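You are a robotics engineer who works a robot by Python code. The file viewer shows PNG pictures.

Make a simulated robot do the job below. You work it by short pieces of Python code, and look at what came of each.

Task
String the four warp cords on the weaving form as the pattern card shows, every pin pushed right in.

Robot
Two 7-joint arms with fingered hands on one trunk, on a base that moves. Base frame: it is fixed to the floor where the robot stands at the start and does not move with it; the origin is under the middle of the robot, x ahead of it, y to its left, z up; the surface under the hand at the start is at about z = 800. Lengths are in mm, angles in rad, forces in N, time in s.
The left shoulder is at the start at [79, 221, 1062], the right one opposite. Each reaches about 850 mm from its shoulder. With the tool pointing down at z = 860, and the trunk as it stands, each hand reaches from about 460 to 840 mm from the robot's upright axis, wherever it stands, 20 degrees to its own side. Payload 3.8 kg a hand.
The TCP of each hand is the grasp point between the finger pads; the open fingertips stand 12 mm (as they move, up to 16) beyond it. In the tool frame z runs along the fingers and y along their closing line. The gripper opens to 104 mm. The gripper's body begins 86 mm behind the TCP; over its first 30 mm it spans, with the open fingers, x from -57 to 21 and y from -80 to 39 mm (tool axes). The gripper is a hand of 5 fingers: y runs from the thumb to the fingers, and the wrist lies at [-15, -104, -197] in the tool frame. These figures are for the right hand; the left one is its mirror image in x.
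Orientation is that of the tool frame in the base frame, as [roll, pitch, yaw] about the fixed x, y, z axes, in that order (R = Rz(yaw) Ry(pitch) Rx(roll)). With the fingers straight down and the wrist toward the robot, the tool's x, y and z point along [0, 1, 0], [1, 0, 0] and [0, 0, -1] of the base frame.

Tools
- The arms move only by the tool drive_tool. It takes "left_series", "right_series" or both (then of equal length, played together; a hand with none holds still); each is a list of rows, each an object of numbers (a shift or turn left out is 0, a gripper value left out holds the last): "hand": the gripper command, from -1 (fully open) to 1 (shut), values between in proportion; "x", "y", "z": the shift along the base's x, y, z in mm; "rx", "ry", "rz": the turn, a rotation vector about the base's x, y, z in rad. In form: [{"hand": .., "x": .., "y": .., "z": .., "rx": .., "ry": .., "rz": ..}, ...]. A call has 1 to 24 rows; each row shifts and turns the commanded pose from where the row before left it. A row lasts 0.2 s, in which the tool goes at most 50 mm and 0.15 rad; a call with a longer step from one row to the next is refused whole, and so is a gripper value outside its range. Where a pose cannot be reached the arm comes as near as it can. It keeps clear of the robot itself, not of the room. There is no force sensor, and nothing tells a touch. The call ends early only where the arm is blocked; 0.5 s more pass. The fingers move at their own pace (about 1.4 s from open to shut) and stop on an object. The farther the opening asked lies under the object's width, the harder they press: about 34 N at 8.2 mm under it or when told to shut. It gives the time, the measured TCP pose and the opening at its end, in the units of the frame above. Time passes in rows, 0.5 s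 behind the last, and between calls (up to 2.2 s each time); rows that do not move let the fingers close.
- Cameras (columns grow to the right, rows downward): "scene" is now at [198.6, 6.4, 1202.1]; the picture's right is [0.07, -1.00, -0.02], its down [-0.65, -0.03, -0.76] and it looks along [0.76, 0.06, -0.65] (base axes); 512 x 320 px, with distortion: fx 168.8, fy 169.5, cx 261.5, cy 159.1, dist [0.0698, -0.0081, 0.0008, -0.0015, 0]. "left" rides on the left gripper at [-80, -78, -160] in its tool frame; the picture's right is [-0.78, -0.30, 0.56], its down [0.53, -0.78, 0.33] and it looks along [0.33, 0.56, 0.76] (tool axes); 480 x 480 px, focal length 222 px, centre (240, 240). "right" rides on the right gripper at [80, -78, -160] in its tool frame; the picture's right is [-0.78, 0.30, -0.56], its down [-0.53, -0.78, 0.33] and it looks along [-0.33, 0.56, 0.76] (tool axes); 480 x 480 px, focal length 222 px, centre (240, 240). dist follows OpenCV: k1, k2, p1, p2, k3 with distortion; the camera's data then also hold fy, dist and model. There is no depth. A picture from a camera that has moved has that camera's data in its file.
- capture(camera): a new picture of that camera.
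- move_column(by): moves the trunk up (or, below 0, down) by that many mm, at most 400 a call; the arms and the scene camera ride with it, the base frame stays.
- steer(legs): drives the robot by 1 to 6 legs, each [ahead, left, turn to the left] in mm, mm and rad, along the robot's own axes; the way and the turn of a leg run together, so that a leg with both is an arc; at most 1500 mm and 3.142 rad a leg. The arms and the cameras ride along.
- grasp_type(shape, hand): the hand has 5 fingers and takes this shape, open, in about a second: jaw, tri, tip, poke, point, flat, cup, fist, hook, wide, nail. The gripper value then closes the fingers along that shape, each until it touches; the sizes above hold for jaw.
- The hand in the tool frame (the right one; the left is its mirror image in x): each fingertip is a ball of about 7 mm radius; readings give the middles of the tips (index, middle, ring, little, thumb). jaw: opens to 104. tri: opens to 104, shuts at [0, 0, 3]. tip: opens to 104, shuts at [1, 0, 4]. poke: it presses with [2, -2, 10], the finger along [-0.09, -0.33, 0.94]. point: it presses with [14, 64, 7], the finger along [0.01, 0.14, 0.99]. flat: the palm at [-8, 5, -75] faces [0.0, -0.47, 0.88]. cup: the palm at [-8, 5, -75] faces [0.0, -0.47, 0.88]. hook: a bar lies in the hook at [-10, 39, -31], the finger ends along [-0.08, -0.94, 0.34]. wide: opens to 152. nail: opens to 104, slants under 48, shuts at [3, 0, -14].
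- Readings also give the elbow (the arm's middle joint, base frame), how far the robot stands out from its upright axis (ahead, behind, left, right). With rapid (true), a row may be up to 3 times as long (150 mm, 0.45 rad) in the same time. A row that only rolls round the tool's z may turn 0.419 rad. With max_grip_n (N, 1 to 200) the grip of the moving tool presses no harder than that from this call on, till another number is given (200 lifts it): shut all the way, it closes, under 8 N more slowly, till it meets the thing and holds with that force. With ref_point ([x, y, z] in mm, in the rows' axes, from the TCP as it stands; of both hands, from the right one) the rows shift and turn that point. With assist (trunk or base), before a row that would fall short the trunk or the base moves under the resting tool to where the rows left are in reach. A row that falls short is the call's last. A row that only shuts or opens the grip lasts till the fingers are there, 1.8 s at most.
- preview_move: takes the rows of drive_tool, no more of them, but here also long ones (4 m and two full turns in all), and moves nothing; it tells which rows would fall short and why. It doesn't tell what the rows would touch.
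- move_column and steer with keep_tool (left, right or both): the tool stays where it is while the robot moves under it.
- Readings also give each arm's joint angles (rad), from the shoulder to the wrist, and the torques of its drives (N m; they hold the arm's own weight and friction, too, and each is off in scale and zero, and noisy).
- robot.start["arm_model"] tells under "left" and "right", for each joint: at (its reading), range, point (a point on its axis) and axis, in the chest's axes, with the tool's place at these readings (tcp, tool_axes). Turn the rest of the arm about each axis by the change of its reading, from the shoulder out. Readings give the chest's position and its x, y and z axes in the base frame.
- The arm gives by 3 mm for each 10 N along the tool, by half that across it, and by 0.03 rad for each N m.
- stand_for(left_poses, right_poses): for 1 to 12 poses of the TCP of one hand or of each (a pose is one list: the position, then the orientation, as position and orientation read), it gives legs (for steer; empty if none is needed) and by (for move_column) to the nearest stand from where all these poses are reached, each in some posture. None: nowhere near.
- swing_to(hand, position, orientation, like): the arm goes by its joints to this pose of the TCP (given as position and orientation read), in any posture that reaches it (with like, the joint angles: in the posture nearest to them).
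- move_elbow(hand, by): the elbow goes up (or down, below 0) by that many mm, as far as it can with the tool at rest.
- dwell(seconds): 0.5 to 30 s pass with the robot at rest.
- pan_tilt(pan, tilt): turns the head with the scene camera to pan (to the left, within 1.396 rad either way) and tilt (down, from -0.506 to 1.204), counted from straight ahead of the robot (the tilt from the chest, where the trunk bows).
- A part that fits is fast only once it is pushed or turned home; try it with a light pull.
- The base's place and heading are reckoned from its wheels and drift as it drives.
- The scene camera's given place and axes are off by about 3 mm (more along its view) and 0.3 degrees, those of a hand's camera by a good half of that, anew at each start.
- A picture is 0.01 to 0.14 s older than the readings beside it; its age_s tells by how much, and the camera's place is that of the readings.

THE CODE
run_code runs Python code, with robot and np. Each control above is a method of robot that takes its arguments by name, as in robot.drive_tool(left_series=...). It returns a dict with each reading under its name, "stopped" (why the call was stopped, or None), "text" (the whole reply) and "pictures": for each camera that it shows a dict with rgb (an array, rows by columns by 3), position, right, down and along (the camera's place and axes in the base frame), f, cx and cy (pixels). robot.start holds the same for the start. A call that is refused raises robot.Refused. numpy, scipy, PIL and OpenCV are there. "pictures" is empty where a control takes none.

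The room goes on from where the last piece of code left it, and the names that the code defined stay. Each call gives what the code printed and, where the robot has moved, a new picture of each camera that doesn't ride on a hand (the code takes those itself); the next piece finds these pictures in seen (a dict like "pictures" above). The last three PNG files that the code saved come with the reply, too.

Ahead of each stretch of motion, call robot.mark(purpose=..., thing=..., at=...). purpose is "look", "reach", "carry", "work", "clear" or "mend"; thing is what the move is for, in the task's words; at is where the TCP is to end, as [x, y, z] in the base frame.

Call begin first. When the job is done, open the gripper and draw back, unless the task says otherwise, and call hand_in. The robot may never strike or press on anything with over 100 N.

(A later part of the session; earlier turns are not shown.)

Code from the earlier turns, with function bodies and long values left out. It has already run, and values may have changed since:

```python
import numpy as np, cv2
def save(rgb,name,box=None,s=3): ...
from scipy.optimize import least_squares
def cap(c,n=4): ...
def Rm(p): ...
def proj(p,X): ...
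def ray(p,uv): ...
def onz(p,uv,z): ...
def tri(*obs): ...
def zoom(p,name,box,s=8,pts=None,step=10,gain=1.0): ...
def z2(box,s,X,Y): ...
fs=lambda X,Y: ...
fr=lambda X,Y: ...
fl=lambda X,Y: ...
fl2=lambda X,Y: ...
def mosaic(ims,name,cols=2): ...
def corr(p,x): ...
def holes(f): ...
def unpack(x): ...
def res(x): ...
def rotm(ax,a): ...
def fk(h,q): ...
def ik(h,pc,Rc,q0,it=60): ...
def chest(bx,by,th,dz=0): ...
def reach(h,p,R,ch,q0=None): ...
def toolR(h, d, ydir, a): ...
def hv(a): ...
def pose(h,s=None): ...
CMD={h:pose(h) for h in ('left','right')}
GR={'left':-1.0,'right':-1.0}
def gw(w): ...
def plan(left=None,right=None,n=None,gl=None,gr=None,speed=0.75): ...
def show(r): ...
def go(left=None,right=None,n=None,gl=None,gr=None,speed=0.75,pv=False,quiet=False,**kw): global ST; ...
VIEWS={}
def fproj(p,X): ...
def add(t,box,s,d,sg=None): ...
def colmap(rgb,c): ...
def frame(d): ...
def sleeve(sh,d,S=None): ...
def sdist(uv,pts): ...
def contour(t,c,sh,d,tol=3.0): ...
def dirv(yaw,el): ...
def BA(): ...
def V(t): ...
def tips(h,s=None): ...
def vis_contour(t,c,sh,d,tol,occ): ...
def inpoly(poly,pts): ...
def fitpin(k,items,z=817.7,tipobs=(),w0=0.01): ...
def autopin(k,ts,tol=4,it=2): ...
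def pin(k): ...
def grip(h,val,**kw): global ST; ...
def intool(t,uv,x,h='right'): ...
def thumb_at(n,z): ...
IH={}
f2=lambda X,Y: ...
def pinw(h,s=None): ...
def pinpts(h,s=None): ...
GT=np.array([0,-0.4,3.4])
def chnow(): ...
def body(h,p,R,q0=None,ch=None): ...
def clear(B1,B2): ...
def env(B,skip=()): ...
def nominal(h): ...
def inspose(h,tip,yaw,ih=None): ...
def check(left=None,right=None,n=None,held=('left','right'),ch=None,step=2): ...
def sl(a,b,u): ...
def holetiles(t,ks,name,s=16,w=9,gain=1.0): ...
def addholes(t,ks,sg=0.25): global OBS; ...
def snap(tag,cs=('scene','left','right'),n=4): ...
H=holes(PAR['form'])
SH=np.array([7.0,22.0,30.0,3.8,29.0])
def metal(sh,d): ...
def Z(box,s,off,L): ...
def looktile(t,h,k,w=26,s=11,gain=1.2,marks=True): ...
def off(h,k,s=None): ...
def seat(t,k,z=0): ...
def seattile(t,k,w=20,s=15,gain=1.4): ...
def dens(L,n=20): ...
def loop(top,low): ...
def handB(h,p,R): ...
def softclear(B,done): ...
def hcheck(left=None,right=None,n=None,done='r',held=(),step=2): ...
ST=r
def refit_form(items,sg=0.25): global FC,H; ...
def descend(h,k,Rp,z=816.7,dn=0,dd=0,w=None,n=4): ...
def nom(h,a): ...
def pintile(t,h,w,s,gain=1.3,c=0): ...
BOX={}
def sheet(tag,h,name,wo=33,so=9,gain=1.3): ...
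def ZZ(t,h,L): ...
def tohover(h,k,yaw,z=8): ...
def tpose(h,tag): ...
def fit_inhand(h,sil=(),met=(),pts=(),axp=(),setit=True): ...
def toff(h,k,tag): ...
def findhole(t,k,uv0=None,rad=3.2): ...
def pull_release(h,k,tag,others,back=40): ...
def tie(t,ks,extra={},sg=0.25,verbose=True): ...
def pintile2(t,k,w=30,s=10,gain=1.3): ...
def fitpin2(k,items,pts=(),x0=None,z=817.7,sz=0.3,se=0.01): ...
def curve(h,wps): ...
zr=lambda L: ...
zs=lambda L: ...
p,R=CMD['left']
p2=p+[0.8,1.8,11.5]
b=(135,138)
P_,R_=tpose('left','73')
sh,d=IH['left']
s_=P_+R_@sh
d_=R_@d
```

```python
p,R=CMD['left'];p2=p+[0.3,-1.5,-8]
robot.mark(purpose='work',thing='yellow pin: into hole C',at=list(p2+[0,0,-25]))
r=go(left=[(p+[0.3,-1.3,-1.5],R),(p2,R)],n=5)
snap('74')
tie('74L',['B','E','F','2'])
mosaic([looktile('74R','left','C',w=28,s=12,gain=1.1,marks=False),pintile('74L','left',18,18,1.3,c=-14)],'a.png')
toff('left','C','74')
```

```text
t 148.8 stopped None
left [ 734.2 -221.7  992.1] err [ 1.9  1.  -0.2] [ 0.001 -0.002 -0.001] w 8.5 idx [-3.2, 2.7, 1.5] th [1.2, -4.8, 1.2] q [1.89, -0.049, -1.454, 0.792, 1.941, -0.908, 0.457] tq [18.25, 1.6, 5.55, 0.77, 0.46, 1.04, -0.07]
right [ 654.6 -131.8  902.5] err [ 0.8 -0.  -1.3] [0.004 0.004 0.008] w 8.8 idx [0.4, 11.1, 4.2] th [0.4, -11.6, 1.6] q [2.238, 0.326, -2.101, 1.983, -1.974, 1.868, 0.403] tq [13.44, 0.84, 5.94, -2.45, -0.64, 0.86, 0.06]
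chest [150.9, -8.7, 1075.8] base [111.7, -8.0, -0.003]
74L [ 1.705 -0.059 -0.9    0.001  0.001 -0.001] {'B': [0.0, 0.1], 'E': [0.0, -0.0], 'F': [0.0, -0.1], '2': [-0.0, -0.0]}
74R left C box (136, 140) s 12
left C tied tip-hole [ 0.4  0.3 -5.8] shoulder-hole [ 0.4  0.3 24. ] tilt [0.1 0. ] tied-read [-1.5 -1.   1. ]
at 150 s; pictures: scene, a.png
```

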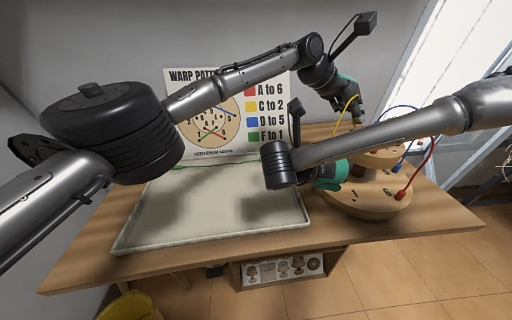

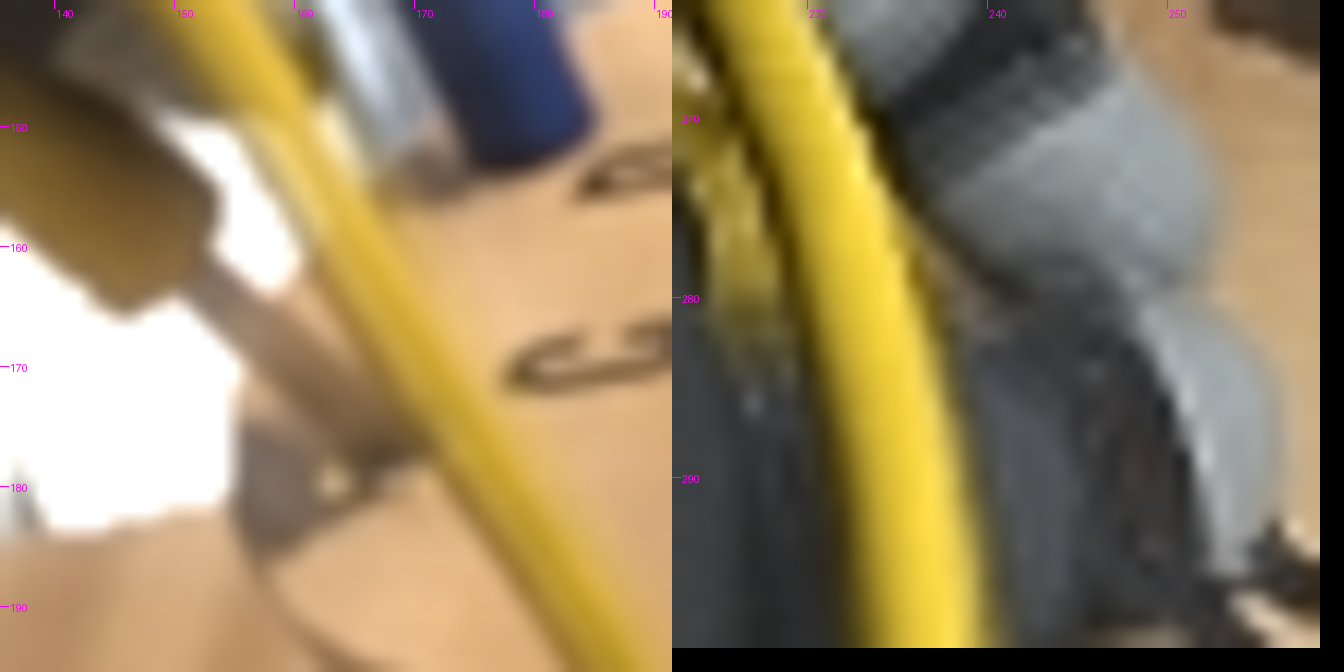

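```python
mosaic([zoom(VIEWS['74L'],None,(150,190,330,370),4,gain=1.3),zoom(VIEWS['74R'],None,(50,30,230,210),4,gain=1.2)],'a.png')
mosaic([zoom(VIEWS['74S'],None,(320,75,390,145),10,gain=1.3),zoom(VIEWS['74R'],None,(0,0,350,350),2)],'b.png')
print(ST['left_fingertips'],tips('left'))
```

```text
[[-3.2, 2.7, 1.5], [9.0, -2.3, -58.6], [23.9, -3.9, -65.0], [37.4, -6.1, -71.3], [1.2, -4.8, 1.2]] [[ 734.848 -226.031  992.873]
 [ 755.628 -183.049 1031.687]
 [ 761.898 -168.686 1027.224]
 [ 767.102 -155.028 1023.596]
 [ 730.076 -219.124  990.592]]
at 150 s; pictures: a.png, b.png
```

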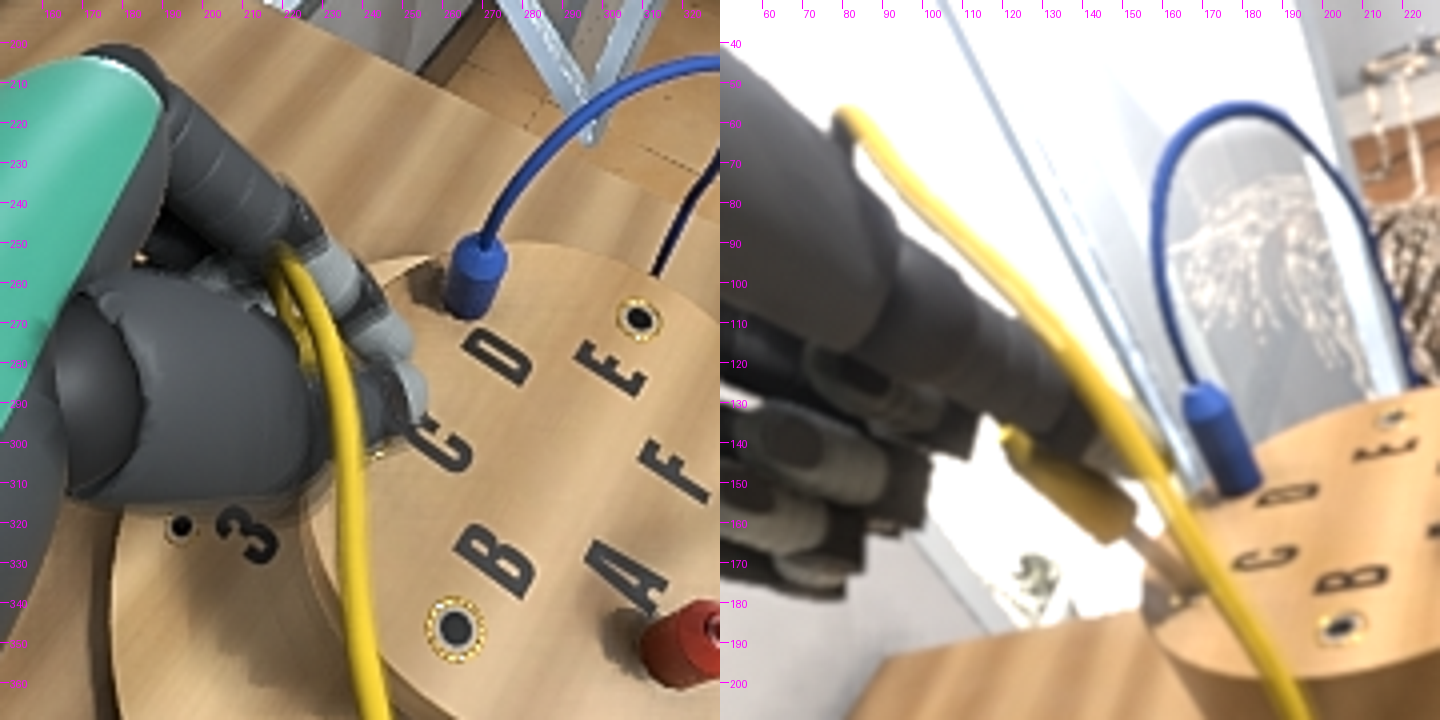

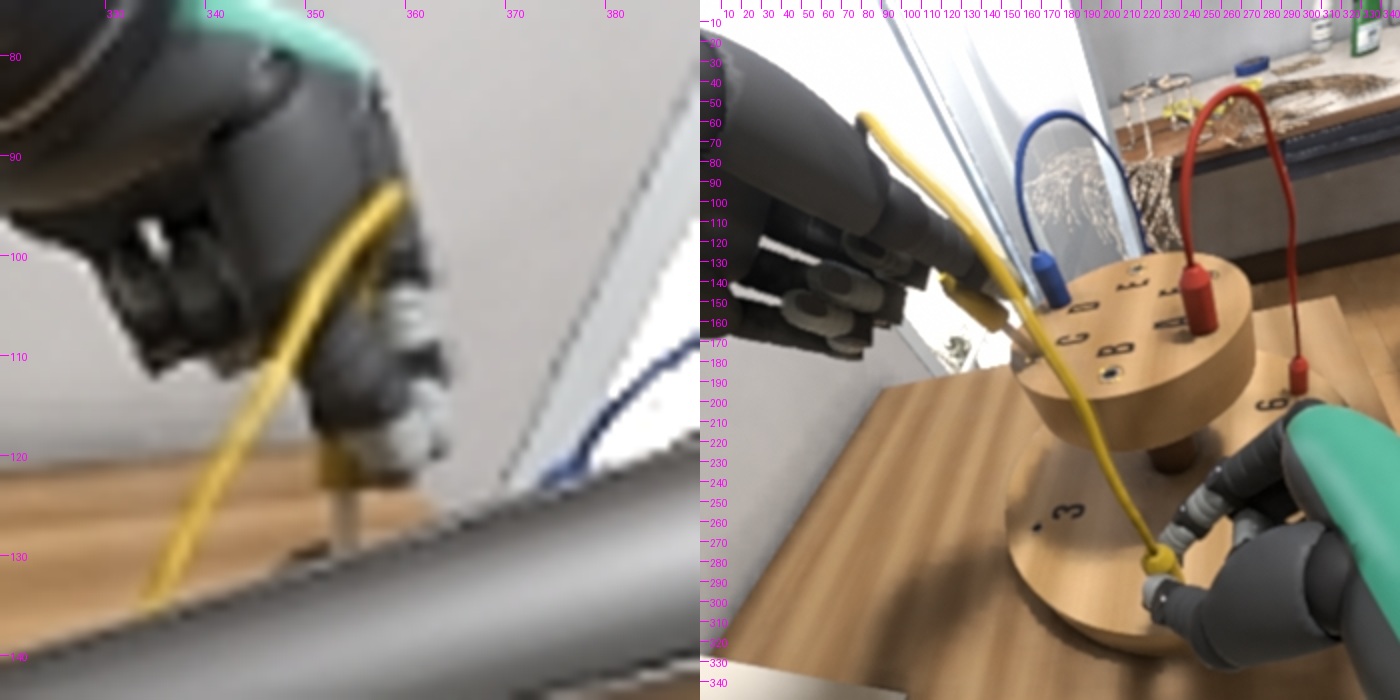

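```python
snap('75',n=10)
tie('75L',['B','E','F']);tie('75R',['B','E','3'])
bR=(110,125);bS=(342,108);bL=(205,250)
zoom(VIEWS['75R'],'a.png',(110,125,185,190),14,gain=1.3,pts=fproj(V('75R'),[H['C']]))
mosaic([zoom(VIEWS['75S'],None,(342,108,372,138),22,gain=1.6,pts=fproj(V('75S'),[H['C']])),zoom(VIEWS['75L'],None,(205,250,265,310),11,gain=1.8,pts=fproj(V('75L'),[H['C']]))],'b.png')
print(pose('left'),ST['left_fingertips'])
```

```text
75L [ 1.363 -0.097 -0.659  0.     0.002 -0.002] {'B': [0.0, 0.0], 'E': [0.0, -0.0], 'F': [0.1, -0.0]}
75R [ 1.723  0.302 -0.416 -0.001 -0.    -0.001] {'B': [0.1, -0.0], 'E': [-0.0, -0.0], '3': [0.0, 0.1]}
(array([ 734.2, -221.7,  992.1]), array([[ 0.366,  0.865, -0.343],
       [ 0.68 , -0.501, -0.535],
       [-0.635, -0.038, -0.772]])) [[-3.2, 2.7, 1.5], [9.0, -2.3, -58.6], [23.9, -3.9, -65.0], [37.4, -6.1, -71.3], [1.2, -4.8, 1.2]]
at 150 s; pictures: a.png, b.png
```

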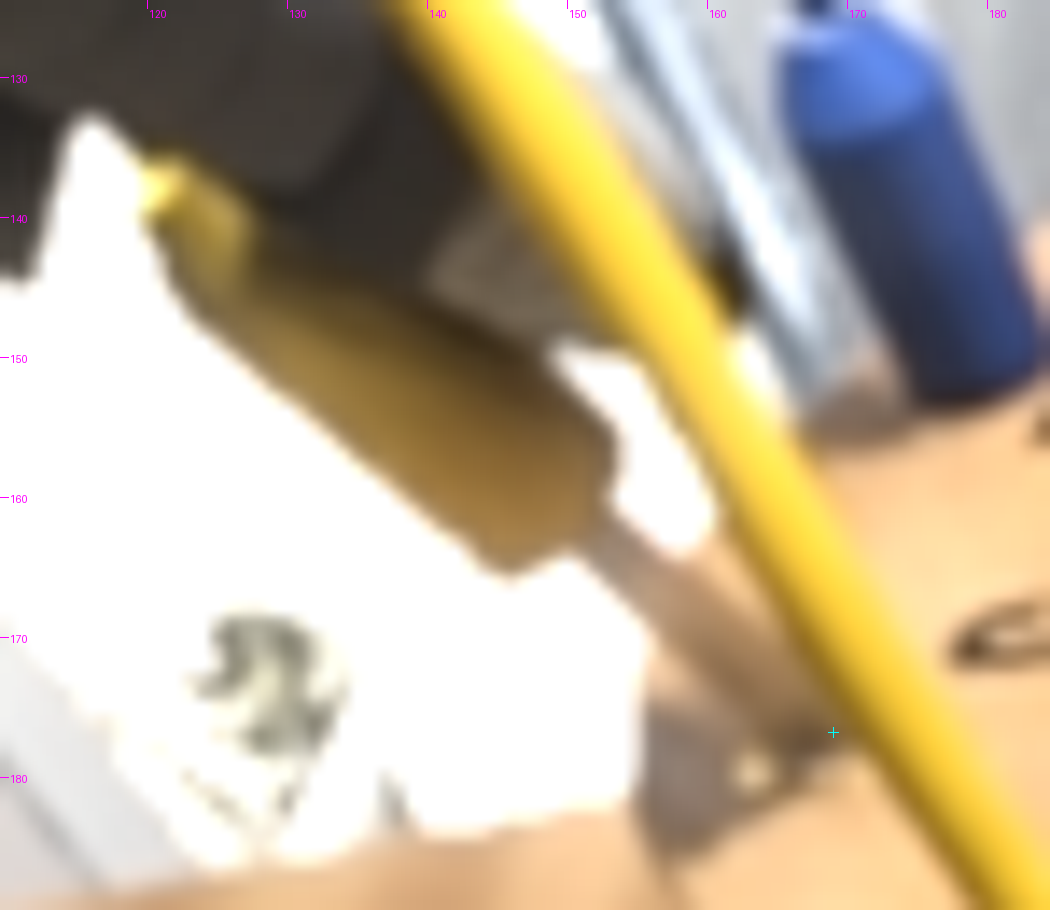

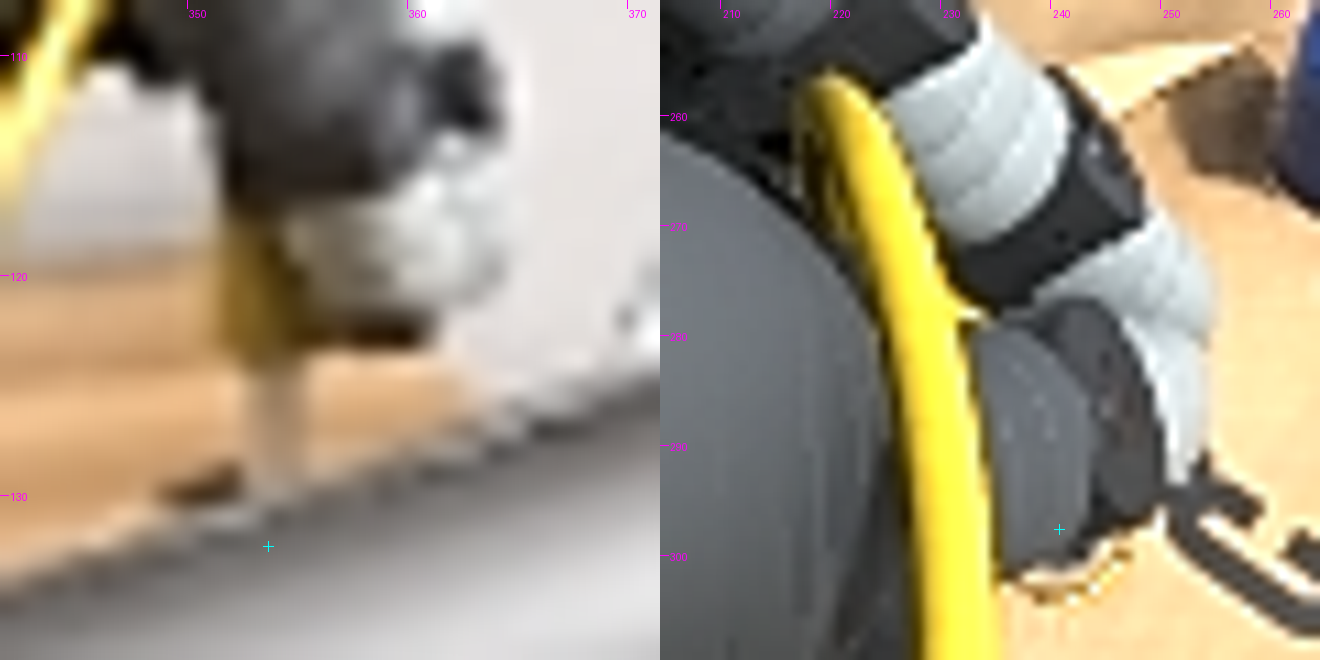

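```python
ST=robot.dwell(seconds=0.5);print(ST['left_fingertips'],ST['left_gripper_width'],pose('left')[0])
snap('76',n=10);tie('76L',['B','E','F']);tie('76R',['B','E','3'])
print('change',np.abs(VIEWS['76R']['rgb'].astype(float)-VIEWS['75R']['rgb'])[125:190,110:185].mean(),np.abs(VIEWS['76L']['rgb'].astype(float)-VIEWS['75L']['rgb'])[250:310,205:265].mean())
def fitworld(sil=(),met=(),pts=(),axp=(),sh0=None,d0=None,hole=None,sgh=1.5):
    def un(x):
        d=np.array([x[3],x[4],-1.]);return x[:3],d/np.linalg.norm(d)
    CV={a[0]:V(a[0]) for L in (sil,met,pts,axp) for a in L}
    def f(x):
        s_,d_=un(x);r=[]
        for t,q in sil:r.append(sdist(fproj(CV[t],sleeve(s_,d_)),np.array(q))/0.6)
        for t,q in met:r.append(sdist(fproj(CV[t],metal(s_,d_)),np.array(q))/0.5)
        for t,s,uv,sig in pts:r.append((fproj(CV[t],s_+d_*s)[0]-uv)/sig)
        for t,uv,sig in axp:
            a,b=fproj(CV[t],[s_,s_+d_*25]);e=(b-a)/np.linalg.norm(b-a);r.append([((np.array(uv)-a)@[e[1],-e[0]])/sig])
        if hole is not None:
            q=s_+d_*((H[hole][2]-1.5-s_[2])/d_[2]);r.append((q-H[hole])[:2]/sgh)
        return np.concatenate(r)
    s=least_squares(f,np.array([*sh0,d0[0]/-d0[2],d0[1]/-d0[2]]),x_scale=[1,1,1,.03,.03],loss='soft_l1');s_,d_=un(s.x)
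    print('sh',s_.round(1),'d',d_.round(3),'tilt',np.degrees(np.arccos(-d_[2])).round(1),'az',np.degrees(np.arctan2(-d_[1],-d_[0])).round(),'tip-hole',(s_+d_*SH[4]-H[hole]).round(1) if hole else '','\n',s.fun.round(1));return s_,d_
zr=lambda L:Z((110,125),14,(0,0),L);zs=lambda L:Z((342,108),22,(0,0),L)
sW,dW=fitworld(sil=[('75R',zr([(143,215),(165,270),(190,317),(300,405),(400,488),(505,574),(552,360),(615,430),(618,470)])),('75S',zs([(217,260),(218,335)]))],
 met=[('75R',zr([(575,558),(645,630),(612,505),(680,557)]))],
 axp=[('75S',zs([(276,400)])[0],0.4),('75S',zs([(276,460)])[0],0.4)],sh0=H['C']+[5,9,25],d0=np.array([-.2,-.35,-.9]),hole='C')
P_,R_=tpose('left','76');print('in tool: sh',R_.T@(sW-P_),'d',R_.T@dW,'grip pt',R_.T@(sW-dW*14-P_))
mosaic([zoom(VIEWS['76R'],None,(110,125,185,190),9,gain=1.3,pts=fproj(V('76R'),np.vstack([sleeve(sW,dW)[::3],sW+dW*SH[4]]))),zoom(VIEWS['76L'],None,(205,250,265,310),11,gain=1.8,pts=fproj(V('76L'),[sW-dW*31,sW-dW*14,sW]))],'a.png')
```

```text
[[-1.5, 4.1, 3.4], [8.2, -3.4, -53.8], [24.3, -6.8, -61.5], [36.0, -7.6, -66.9], [3.8, -3.6, 3.7]] 0.0 [ 734.  -221.7  992.2]
76L [ 1.404  0.327 -0.959  0.     0.001 -0.003] {'B': [0.0, 0.0], 'E': [0.0, -0.0], 'F': [0.0, -0.0]}
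76R [ 1.516  0.239 -0.499 -0.002  0.001 -0.002] {'B': [0.0, -0.0], 'E': [-0.0, -0.0], '3': [0.0, 0.1]}
change 19.93904957264957 15.094157407407407
sh [ 741.4 -220.1  973.1] d [-0.344 -0.097 -0.934] tilt 21.0 az 16.0 tip-hole [-1.  -0.4 -6. ] 
 [-1.   0.1  0.6 -0.2 -0.6 -0.3 -0.4 -1.3  0.   0.7  0.1 -1.5 -0.4 -1.5 -0.3 -0.2  0.6  0.4  0.1]
in tool: sh [17.51   7.638 10.901] d [ 0.404 -0.214  0.89 ] grip pt [11.858 10.628 -1.553]
at 151 s; pictures: scene, a.png
```

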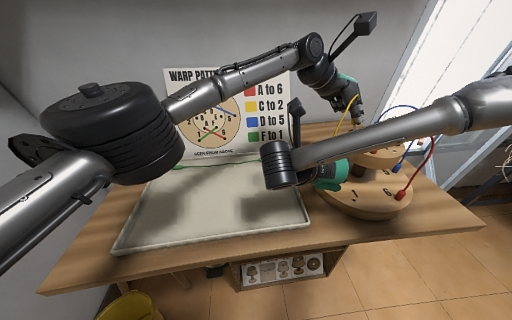

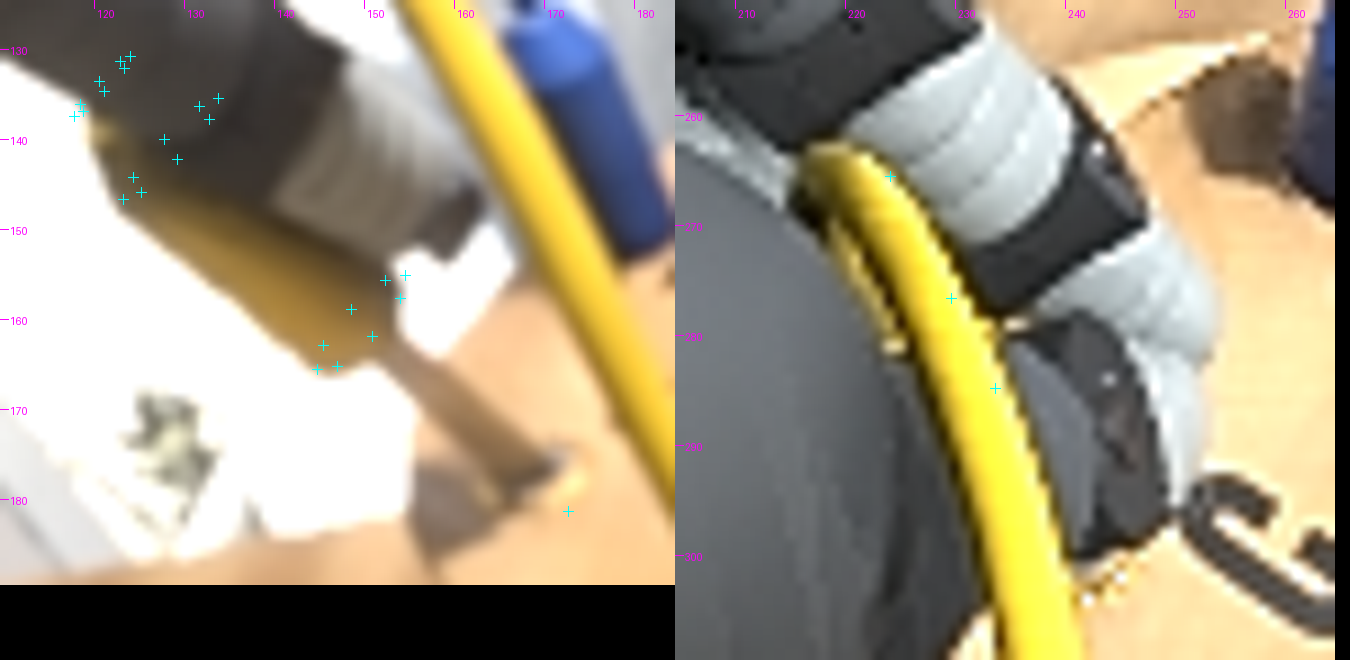

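```python
def axpts(h,t):
    sh,d=pinw(h,VIEWS[t]['state']);T=tips(h,VIEWS[t]['state']);return fproj(V(t),[sh-d*31,sh,T[0],T[4]])
ims=[]
for t in ('70L','76L'):
    u=axpts('right',t);c=u[2:].mean(0);b=(int(c[0]-25),int(c[1]-25));print(t,b,u.round(1),VIEWS[t]['state']['right_fingertips'])
    ims.append(zoom(VIEWS[t],None,(b[0],b[1],b[0]+50,b[1]+50),12,gain=1.4,pts=u))
for t in ('70R','76R'):ims.append(pintile(t,'right',18,16,1.3,c=-14))
mosaic(ims,'a.png')
pp=[]
for az in (16,40,60):
    dd=-np.array([np.sin(.37)*np.cos(np.radians(az)),np.sin(.37)*np.sin(np.radians(az)),np.cos(.37)]);pp.append(H['C']+[0,0,-1.5]-dd*(25+31))
mosaic([zoom(VIEWS[t],None,(205,245,255,305),10,gain=2.2,pts=fproj(V(t),pp)) for t in ('74L','75L','76L')],'b.png',cols=3)
```

```text
70L (205, 417) [[230.8 443.9]
 [229.1 440.3]
 [238.1 431.3]
 [222.1 453.5]] [[0.4, 11.1, 4.2], [-7.3, -2.3, -58.4], [-24.8, -5.0, -66.3], [-36.8, -6.4, -69.5], [-0.5, -11.4, 2.2]]
76L (203, 417) [[229.6 445. ]
 [228.4 439.1]
 [237.8 429.4]
 [220.2 455.5]] [[2.1, 11.4, 3.8], [-7.3, -2.3, -58.4], [-24.8, -5.0, -66.3], [-36.8, -6.4, -69.5], [-0.3, -11.8, 1.6]]
at 151 s; pictures: a.png, b.png
```

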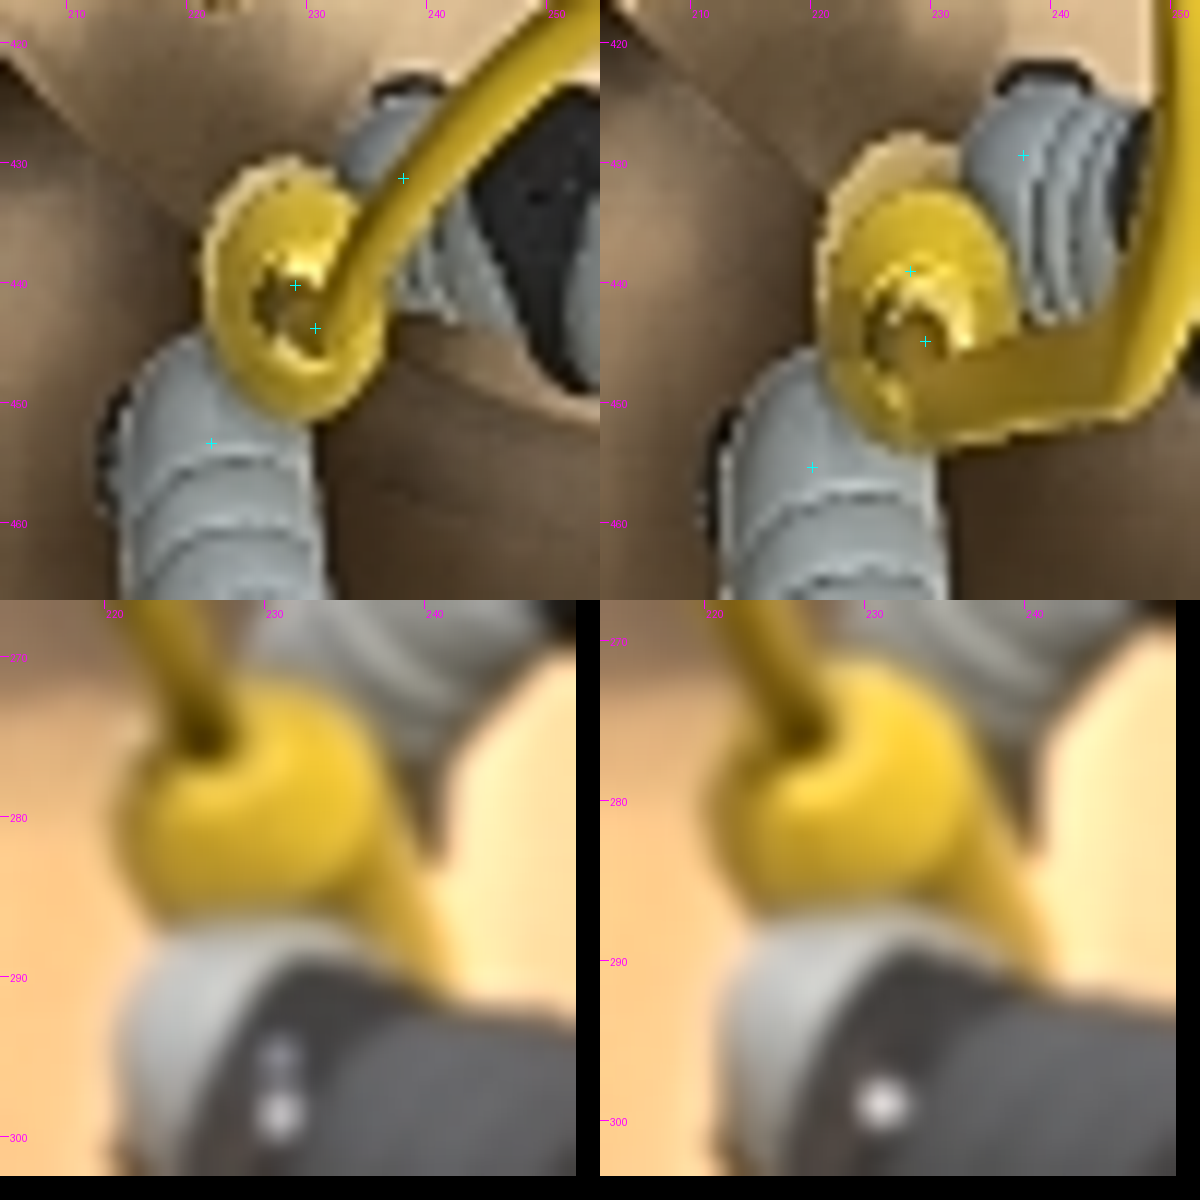

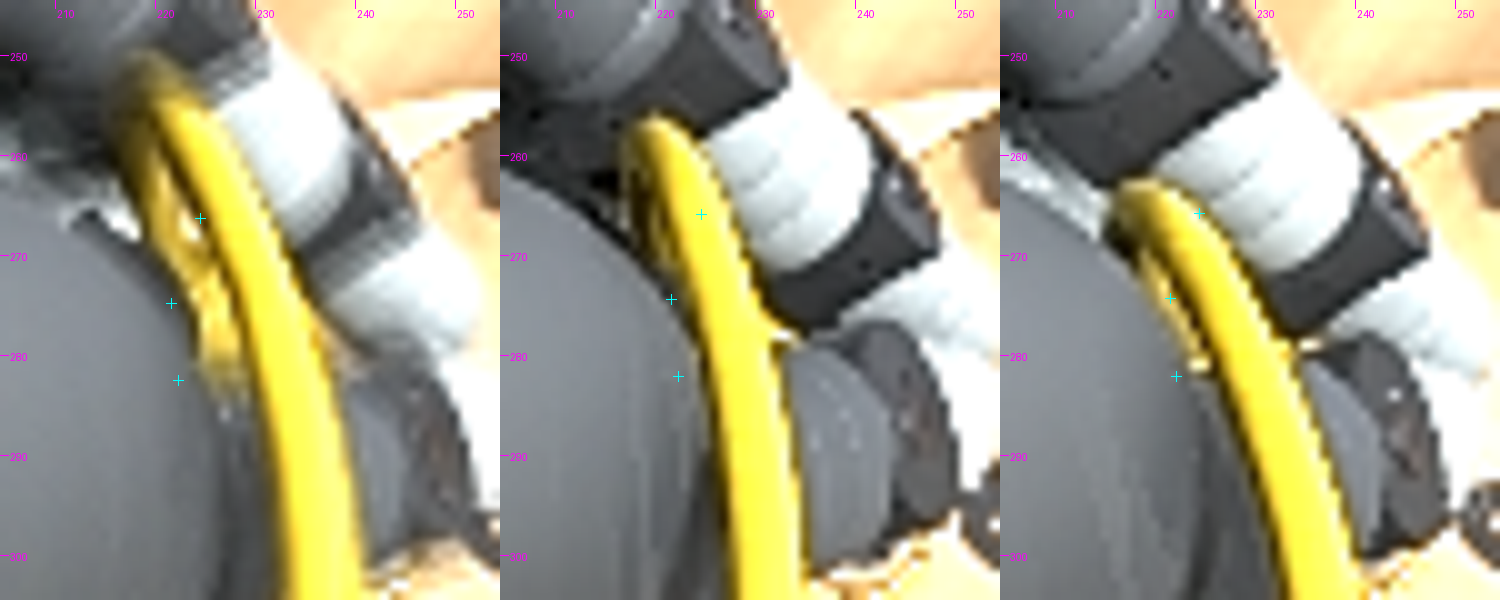

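```python
robot.mark(purpose='mend',thing='yellow pin leaning in hole C: pinch it anew',at=[745,-214,988])
r=robot.drive_tool(left_series=[{'hand':gw(8)},{'hand':gw(14)},{'hand':gw(20)},{'hand':gw(24)},{'hand':gw(24)},{'hand':gw(24)}],max_grip_n=15);ST=r;GR['left']=gw(24);show(r)
ST=robot.dwell(seconds=1.0)
snap('77',n=4);tie('77L',['B','E','F']);tie('77R',['B','E','3'])
print(ST['left_fingertips'])
mosaic([zoom(VIEWS['77L'],None,(190,235,280,325),8,gain=1.6,pts=fproj(V('77L'),pp)),zoom(VIEWS['77R'],None,(100,105,190,195),8,gain=1.3)],'a.png')
zoom(VIEWS['77S'],'b.png',(332,92,377,137),16,gain=1.6,pts=fproj(V('77S'),[H['C']]));
```

```text
t 153.1 stopped None
left [ 734.3 -221.5  992.3] err [ 2.   1.2 -0. ] [ 0.001 -0.002 -0.001] w 23.1 idx [-0.2, 17.7, 4.2] th [0.7, -19.0, 3.2] q [1.89, -0.047, -1.454, 0.794, 1.941, -0.908, 0.457] tq [18.41, 0.88, 5.7, 0.62, 0.51, 0.93, -0.08]
right [ 654.6 -131.8  902.9] err [ 0.8 -0.  -0.9] [0.004 0.004 0.008] w 9.1 idx [2.1, 11.4, 3.8] th [0.7, -12.5, 3.3] q [2.238, 0.326, -2.101, 1.983, -1.974, 1.868, 0.401] tq [12.59, 0.57, 5.83, -2.23, -0.73, 0.79, 0.07]
chest [150.8, -8.6, 1075.9] base [111.7, -8.0, -0.003]
77L [ 1.393  0.312 -0.954  0.     0.002 -0.003] {'B': [0.0, 0.0], 'E': [0.0, -0.0], 'F': [0.0, -0.0]}
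77R [ 1.784  0.198 -0.169 -0.002 -0.001 -0.001] {'B': [0.1, -0.0], 'E': [-0.1, -0.0], '3': [0.0, 0.1]}
[[-0.2, 17.7, 4.2], [8.7, -4.5, -46.0], [25.0, -7.0, -54.4], [35.8, -7.7, -61.7], [0.7, -19.0, 3.2]]
at 154 s; pictures: scene, a.png, b.png
```

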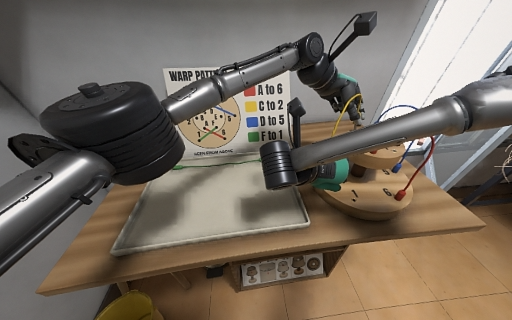

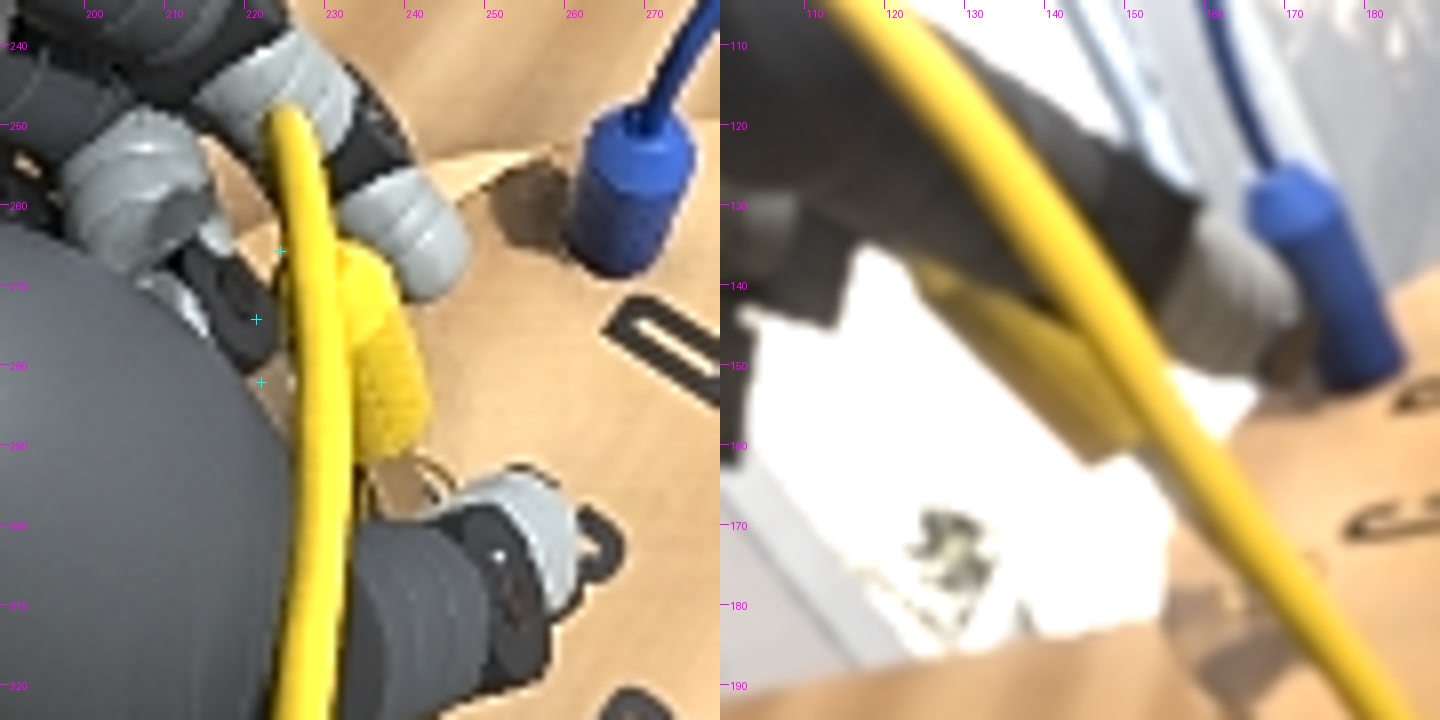

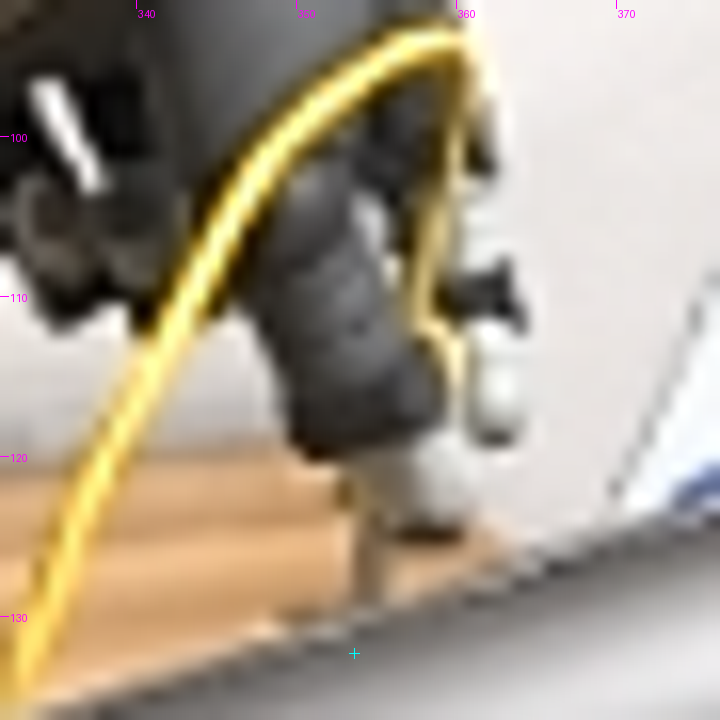

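```python
snap('78',n=6);tie('78L',['B','E','F']);tie('78R',['B','E','3'])
mosaic([zoom(VIEWS['78L'],None,(215,258,260,303),15,gain=1.2,pts=fproj(V('78L'),[H['C']])),zoom(VIEWS['78R'],None,(118,130,178,190),11,gain=1.3,pts=fproj(V('78R'),[H['C']]))],'a.png')
zoom(VIEWS['78S'],'b.png',(344,104,374,134),22,gain=1.3,pts=fproj(V('78S'),[H['C']]));
```

```text
78L [ 1.393  0.309 -0.952  0.     0.002 -0.003] {'B': [0.0, 0.0], 'E': [0.0, -0.0], 'F': [0.0, -0.0]}
78R [ 1.796  0.201 -0.172 -0.002 -0.001 -0.001] {'B': [0.1, -0.0], 'E': [-0.1, -0.0], '3': [0.0, 0.1]}
at 154 s; pictures: a.png, b.png
```

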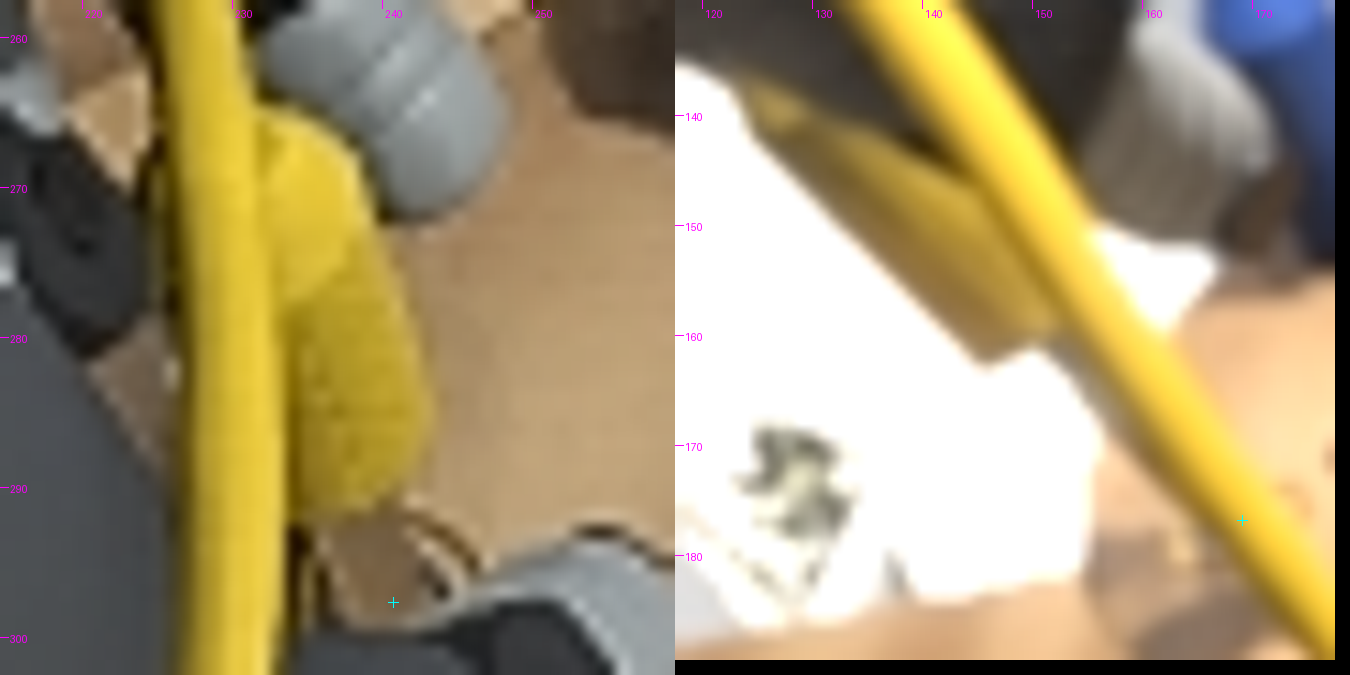

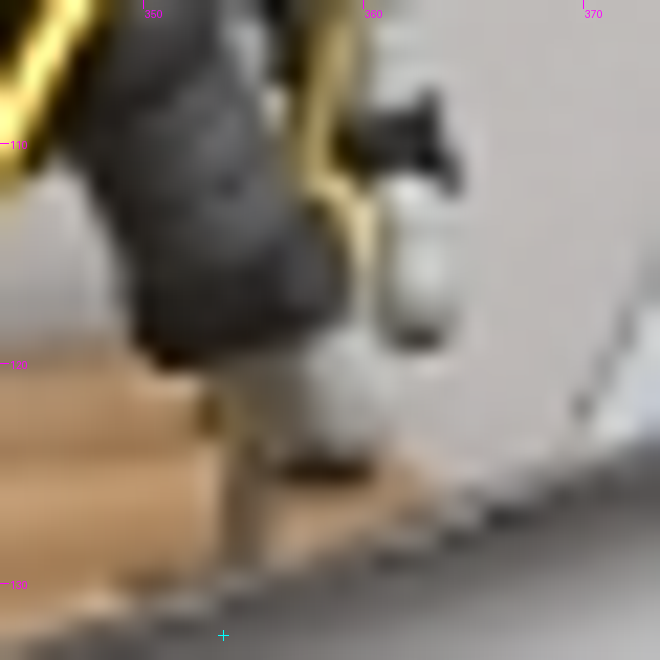

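```python
zl=lambda L:Z((215,258),15,(0,0),L);zr=lambda L:Z((118,130),11,(675,0),L);zs=lambda L:Z((344,104),22,(0,0),L)
sW,dW=fitworld(sil=[('78L',zl([(265,103),(320,112),(362,160),(395,260),(425,370),(432,420),(412,480),(365,510),(305,522),(150,185),(152,260)])),('78R',zr([(738,100),(757,143),(830,215),(910,297),(980,365)]))],
 met=[('78R',zr([(1045,357),(1095,415)])),('78L',zl([(320,545),(412,545)]))],
 axp=[('78S',zs([(243,510)])[0],0.5),('78S',zs([(318,170)])[0],0.6)],sh0=sW,d0=dW,hole='C')
P_,R_=tpose('left','78');gp=R_.T@(sW-dW*14-P_);print('in tool: sh',R_.T@(sW-P_),'d',R_.T@dW,'grip pt',gp)
print('shift world',R_@(gp-GT))
mosaic([zoom(VIEWS['78L'],None,(215,258,260,303),15,gain=1.2,pts=fproj(V('78L'),np.vstack([sleeve(sW,dW)[::3],sW+dW*SH[4]]))),zoom(VIEWS['78R'],None,(118,130,178,190),11,gain=1.3,pts=fproj(V('78R'),np.vstack([sleeve(sW,dW)[::3],sW+dW*SH[4]])))],'a.png')
print(fproj(V('78L'),[P_+R_@np.array(ST['left_fingertips'][i]) for i in (0,4)]))
```

```text
sh [ 738.7 -220.5  975.1] d [-0.27  -0.063 -0.961] tilt 16.1 az 13.0 tip-hole [-1.5  0.2 -4.9] 
 [-1.6  1.1  0.4  0.3  0.1 -0.1  0.5  0.1  0.2 -0.3 -0.9  0.7  1.   0.7  0.7  0.3 -0.8 -0.1  0.  -0.3  0.1  1.1 -0.4  0.3]
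in tool: sh [14.863  5.275 10.903] d [ 0.471 -0.166  0.866] grip pt [ 8.263  7.593 -1.224]
shift world [11.516  4.109 -2.011]
[[240.695 265.011]
 [252.299 301.975]]
at 154 s; pictures: a.png
```

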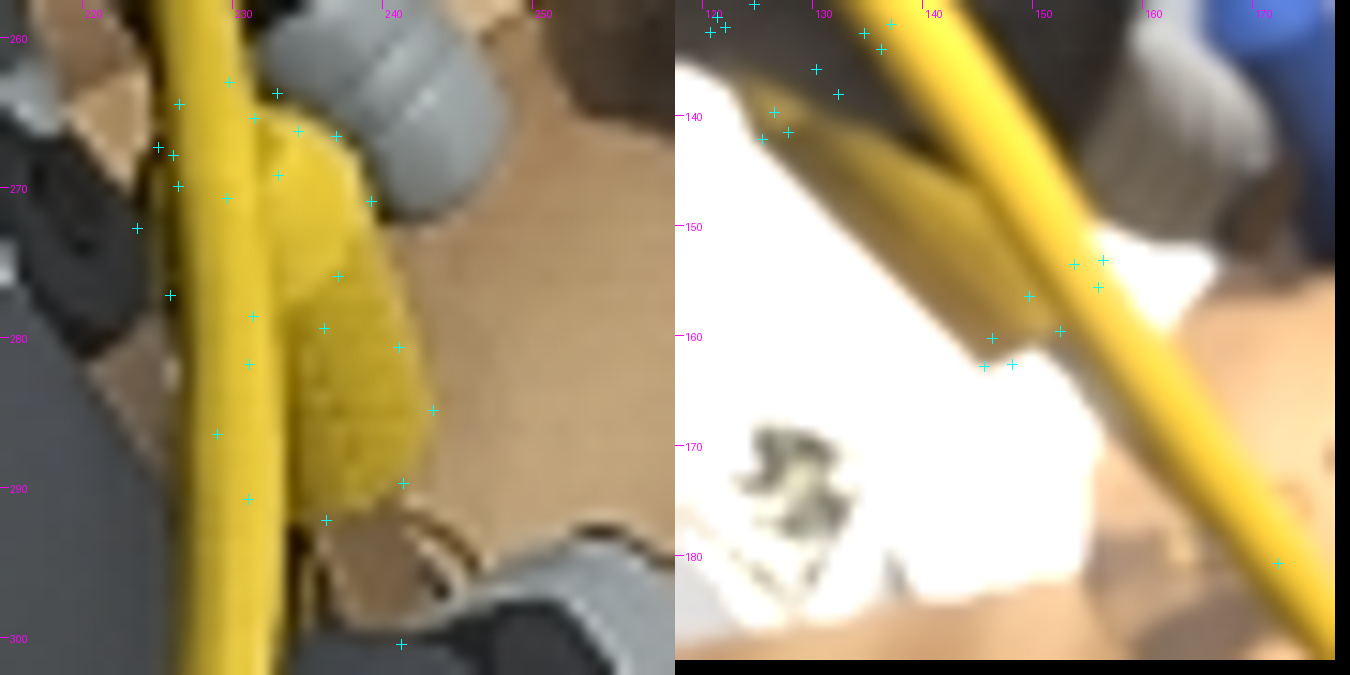

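```python
p,R=CMD['left'];sft=R_@(gp-GT);yv=R[:,1];sy=yv*(sft@yv);sn=sft-sy
r=go(left=[(p+sy*0.65+sn*0.2,R),(p+sft,R)],n=5)
ST=robot.dwell(seconds=0.5)
snap('79',n=4);tie('79L',['B','E','F']);tie('79R',['B','E','3'])
P_,R_=tpose('left','79');print('old pin in tool',R_.T@(sW-dW*14-P_),ST['left_fingertips'])
def ov(t,sW,dW):return fproj(V(t),np.vstack([sleeve(sW,dW)[::3],sW+dW*SH[4]]))
mosaic([zoom(VIEWS['79L'],None,(222,262,267,307),15,gain=1.2,pts=ov('79L',sW,dW)),zoom(VIEWS['79R'],None,(118,130,178,190),11,gain=1.3,pts=ov('79R',sW,dW))],'a.png')
zoom(VIEWS['79S'],'b.png',(344,104,374,134),22,gain=1.3,pts=fproj(V('79S'),[H['C']]));
```

```text
t 155.6 stopped None
left [ 745.1 -217.8  989.7] err [ 1.2  0.8 -0.6] [ 0.001 -0.002 -0.001] w 23.1 idx [-0.2, 17.7, 4.2] th [0.7, -19.0, 3.2] q [1.88, -0.08, -1.429, 0.705, 1.951, -0.934, 0.393] tq [18.21, 1.33, 5.0, 1.22, 0.51, 1.01, -0.09]
right [ 654.6 -131.8  902.9] err [ 0.8 -0.  -0.9] [0.004 0.004 0.008] w 9.1 idx [2.1, 11.4, 3.8] th [0.9, -13.3, 2.0] q [2.238, 0.326, -2.101, 1.983, -1.974, 1.868, 0.401] tq [12.84, 0.74, 5.86, -2.41, -0.71, 0.77, 0.06]
chest [150.8, -8.6, 1075.9] base [111.7, -8.0, -0.003]
79L [ 1.833  0.193 -0.356  0.     0.001 -0.002] {'B': [0.0, 0.0], 'E': [0.1, -0.0], 'F': [-0.0, -0.0]}
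79R [ 1.695  0.217 -0.239 -0.002 -0.    -0.002] {'B': [0.1, -0.0], 'E': [-0.1, -0.0], '3': [0.0, 0.1]}
old pin in tool [ 0.08  -0.486  1.812] [[-0.2, 17.7, 4.2], [8.7, -4.5, -46.0], [25.0, -7.0, -54.4], [35.8, -7.7, -61.7], [0.7, -19.0, 3.2]]
at 156 s; pictures: scene, a.png, b.png
```

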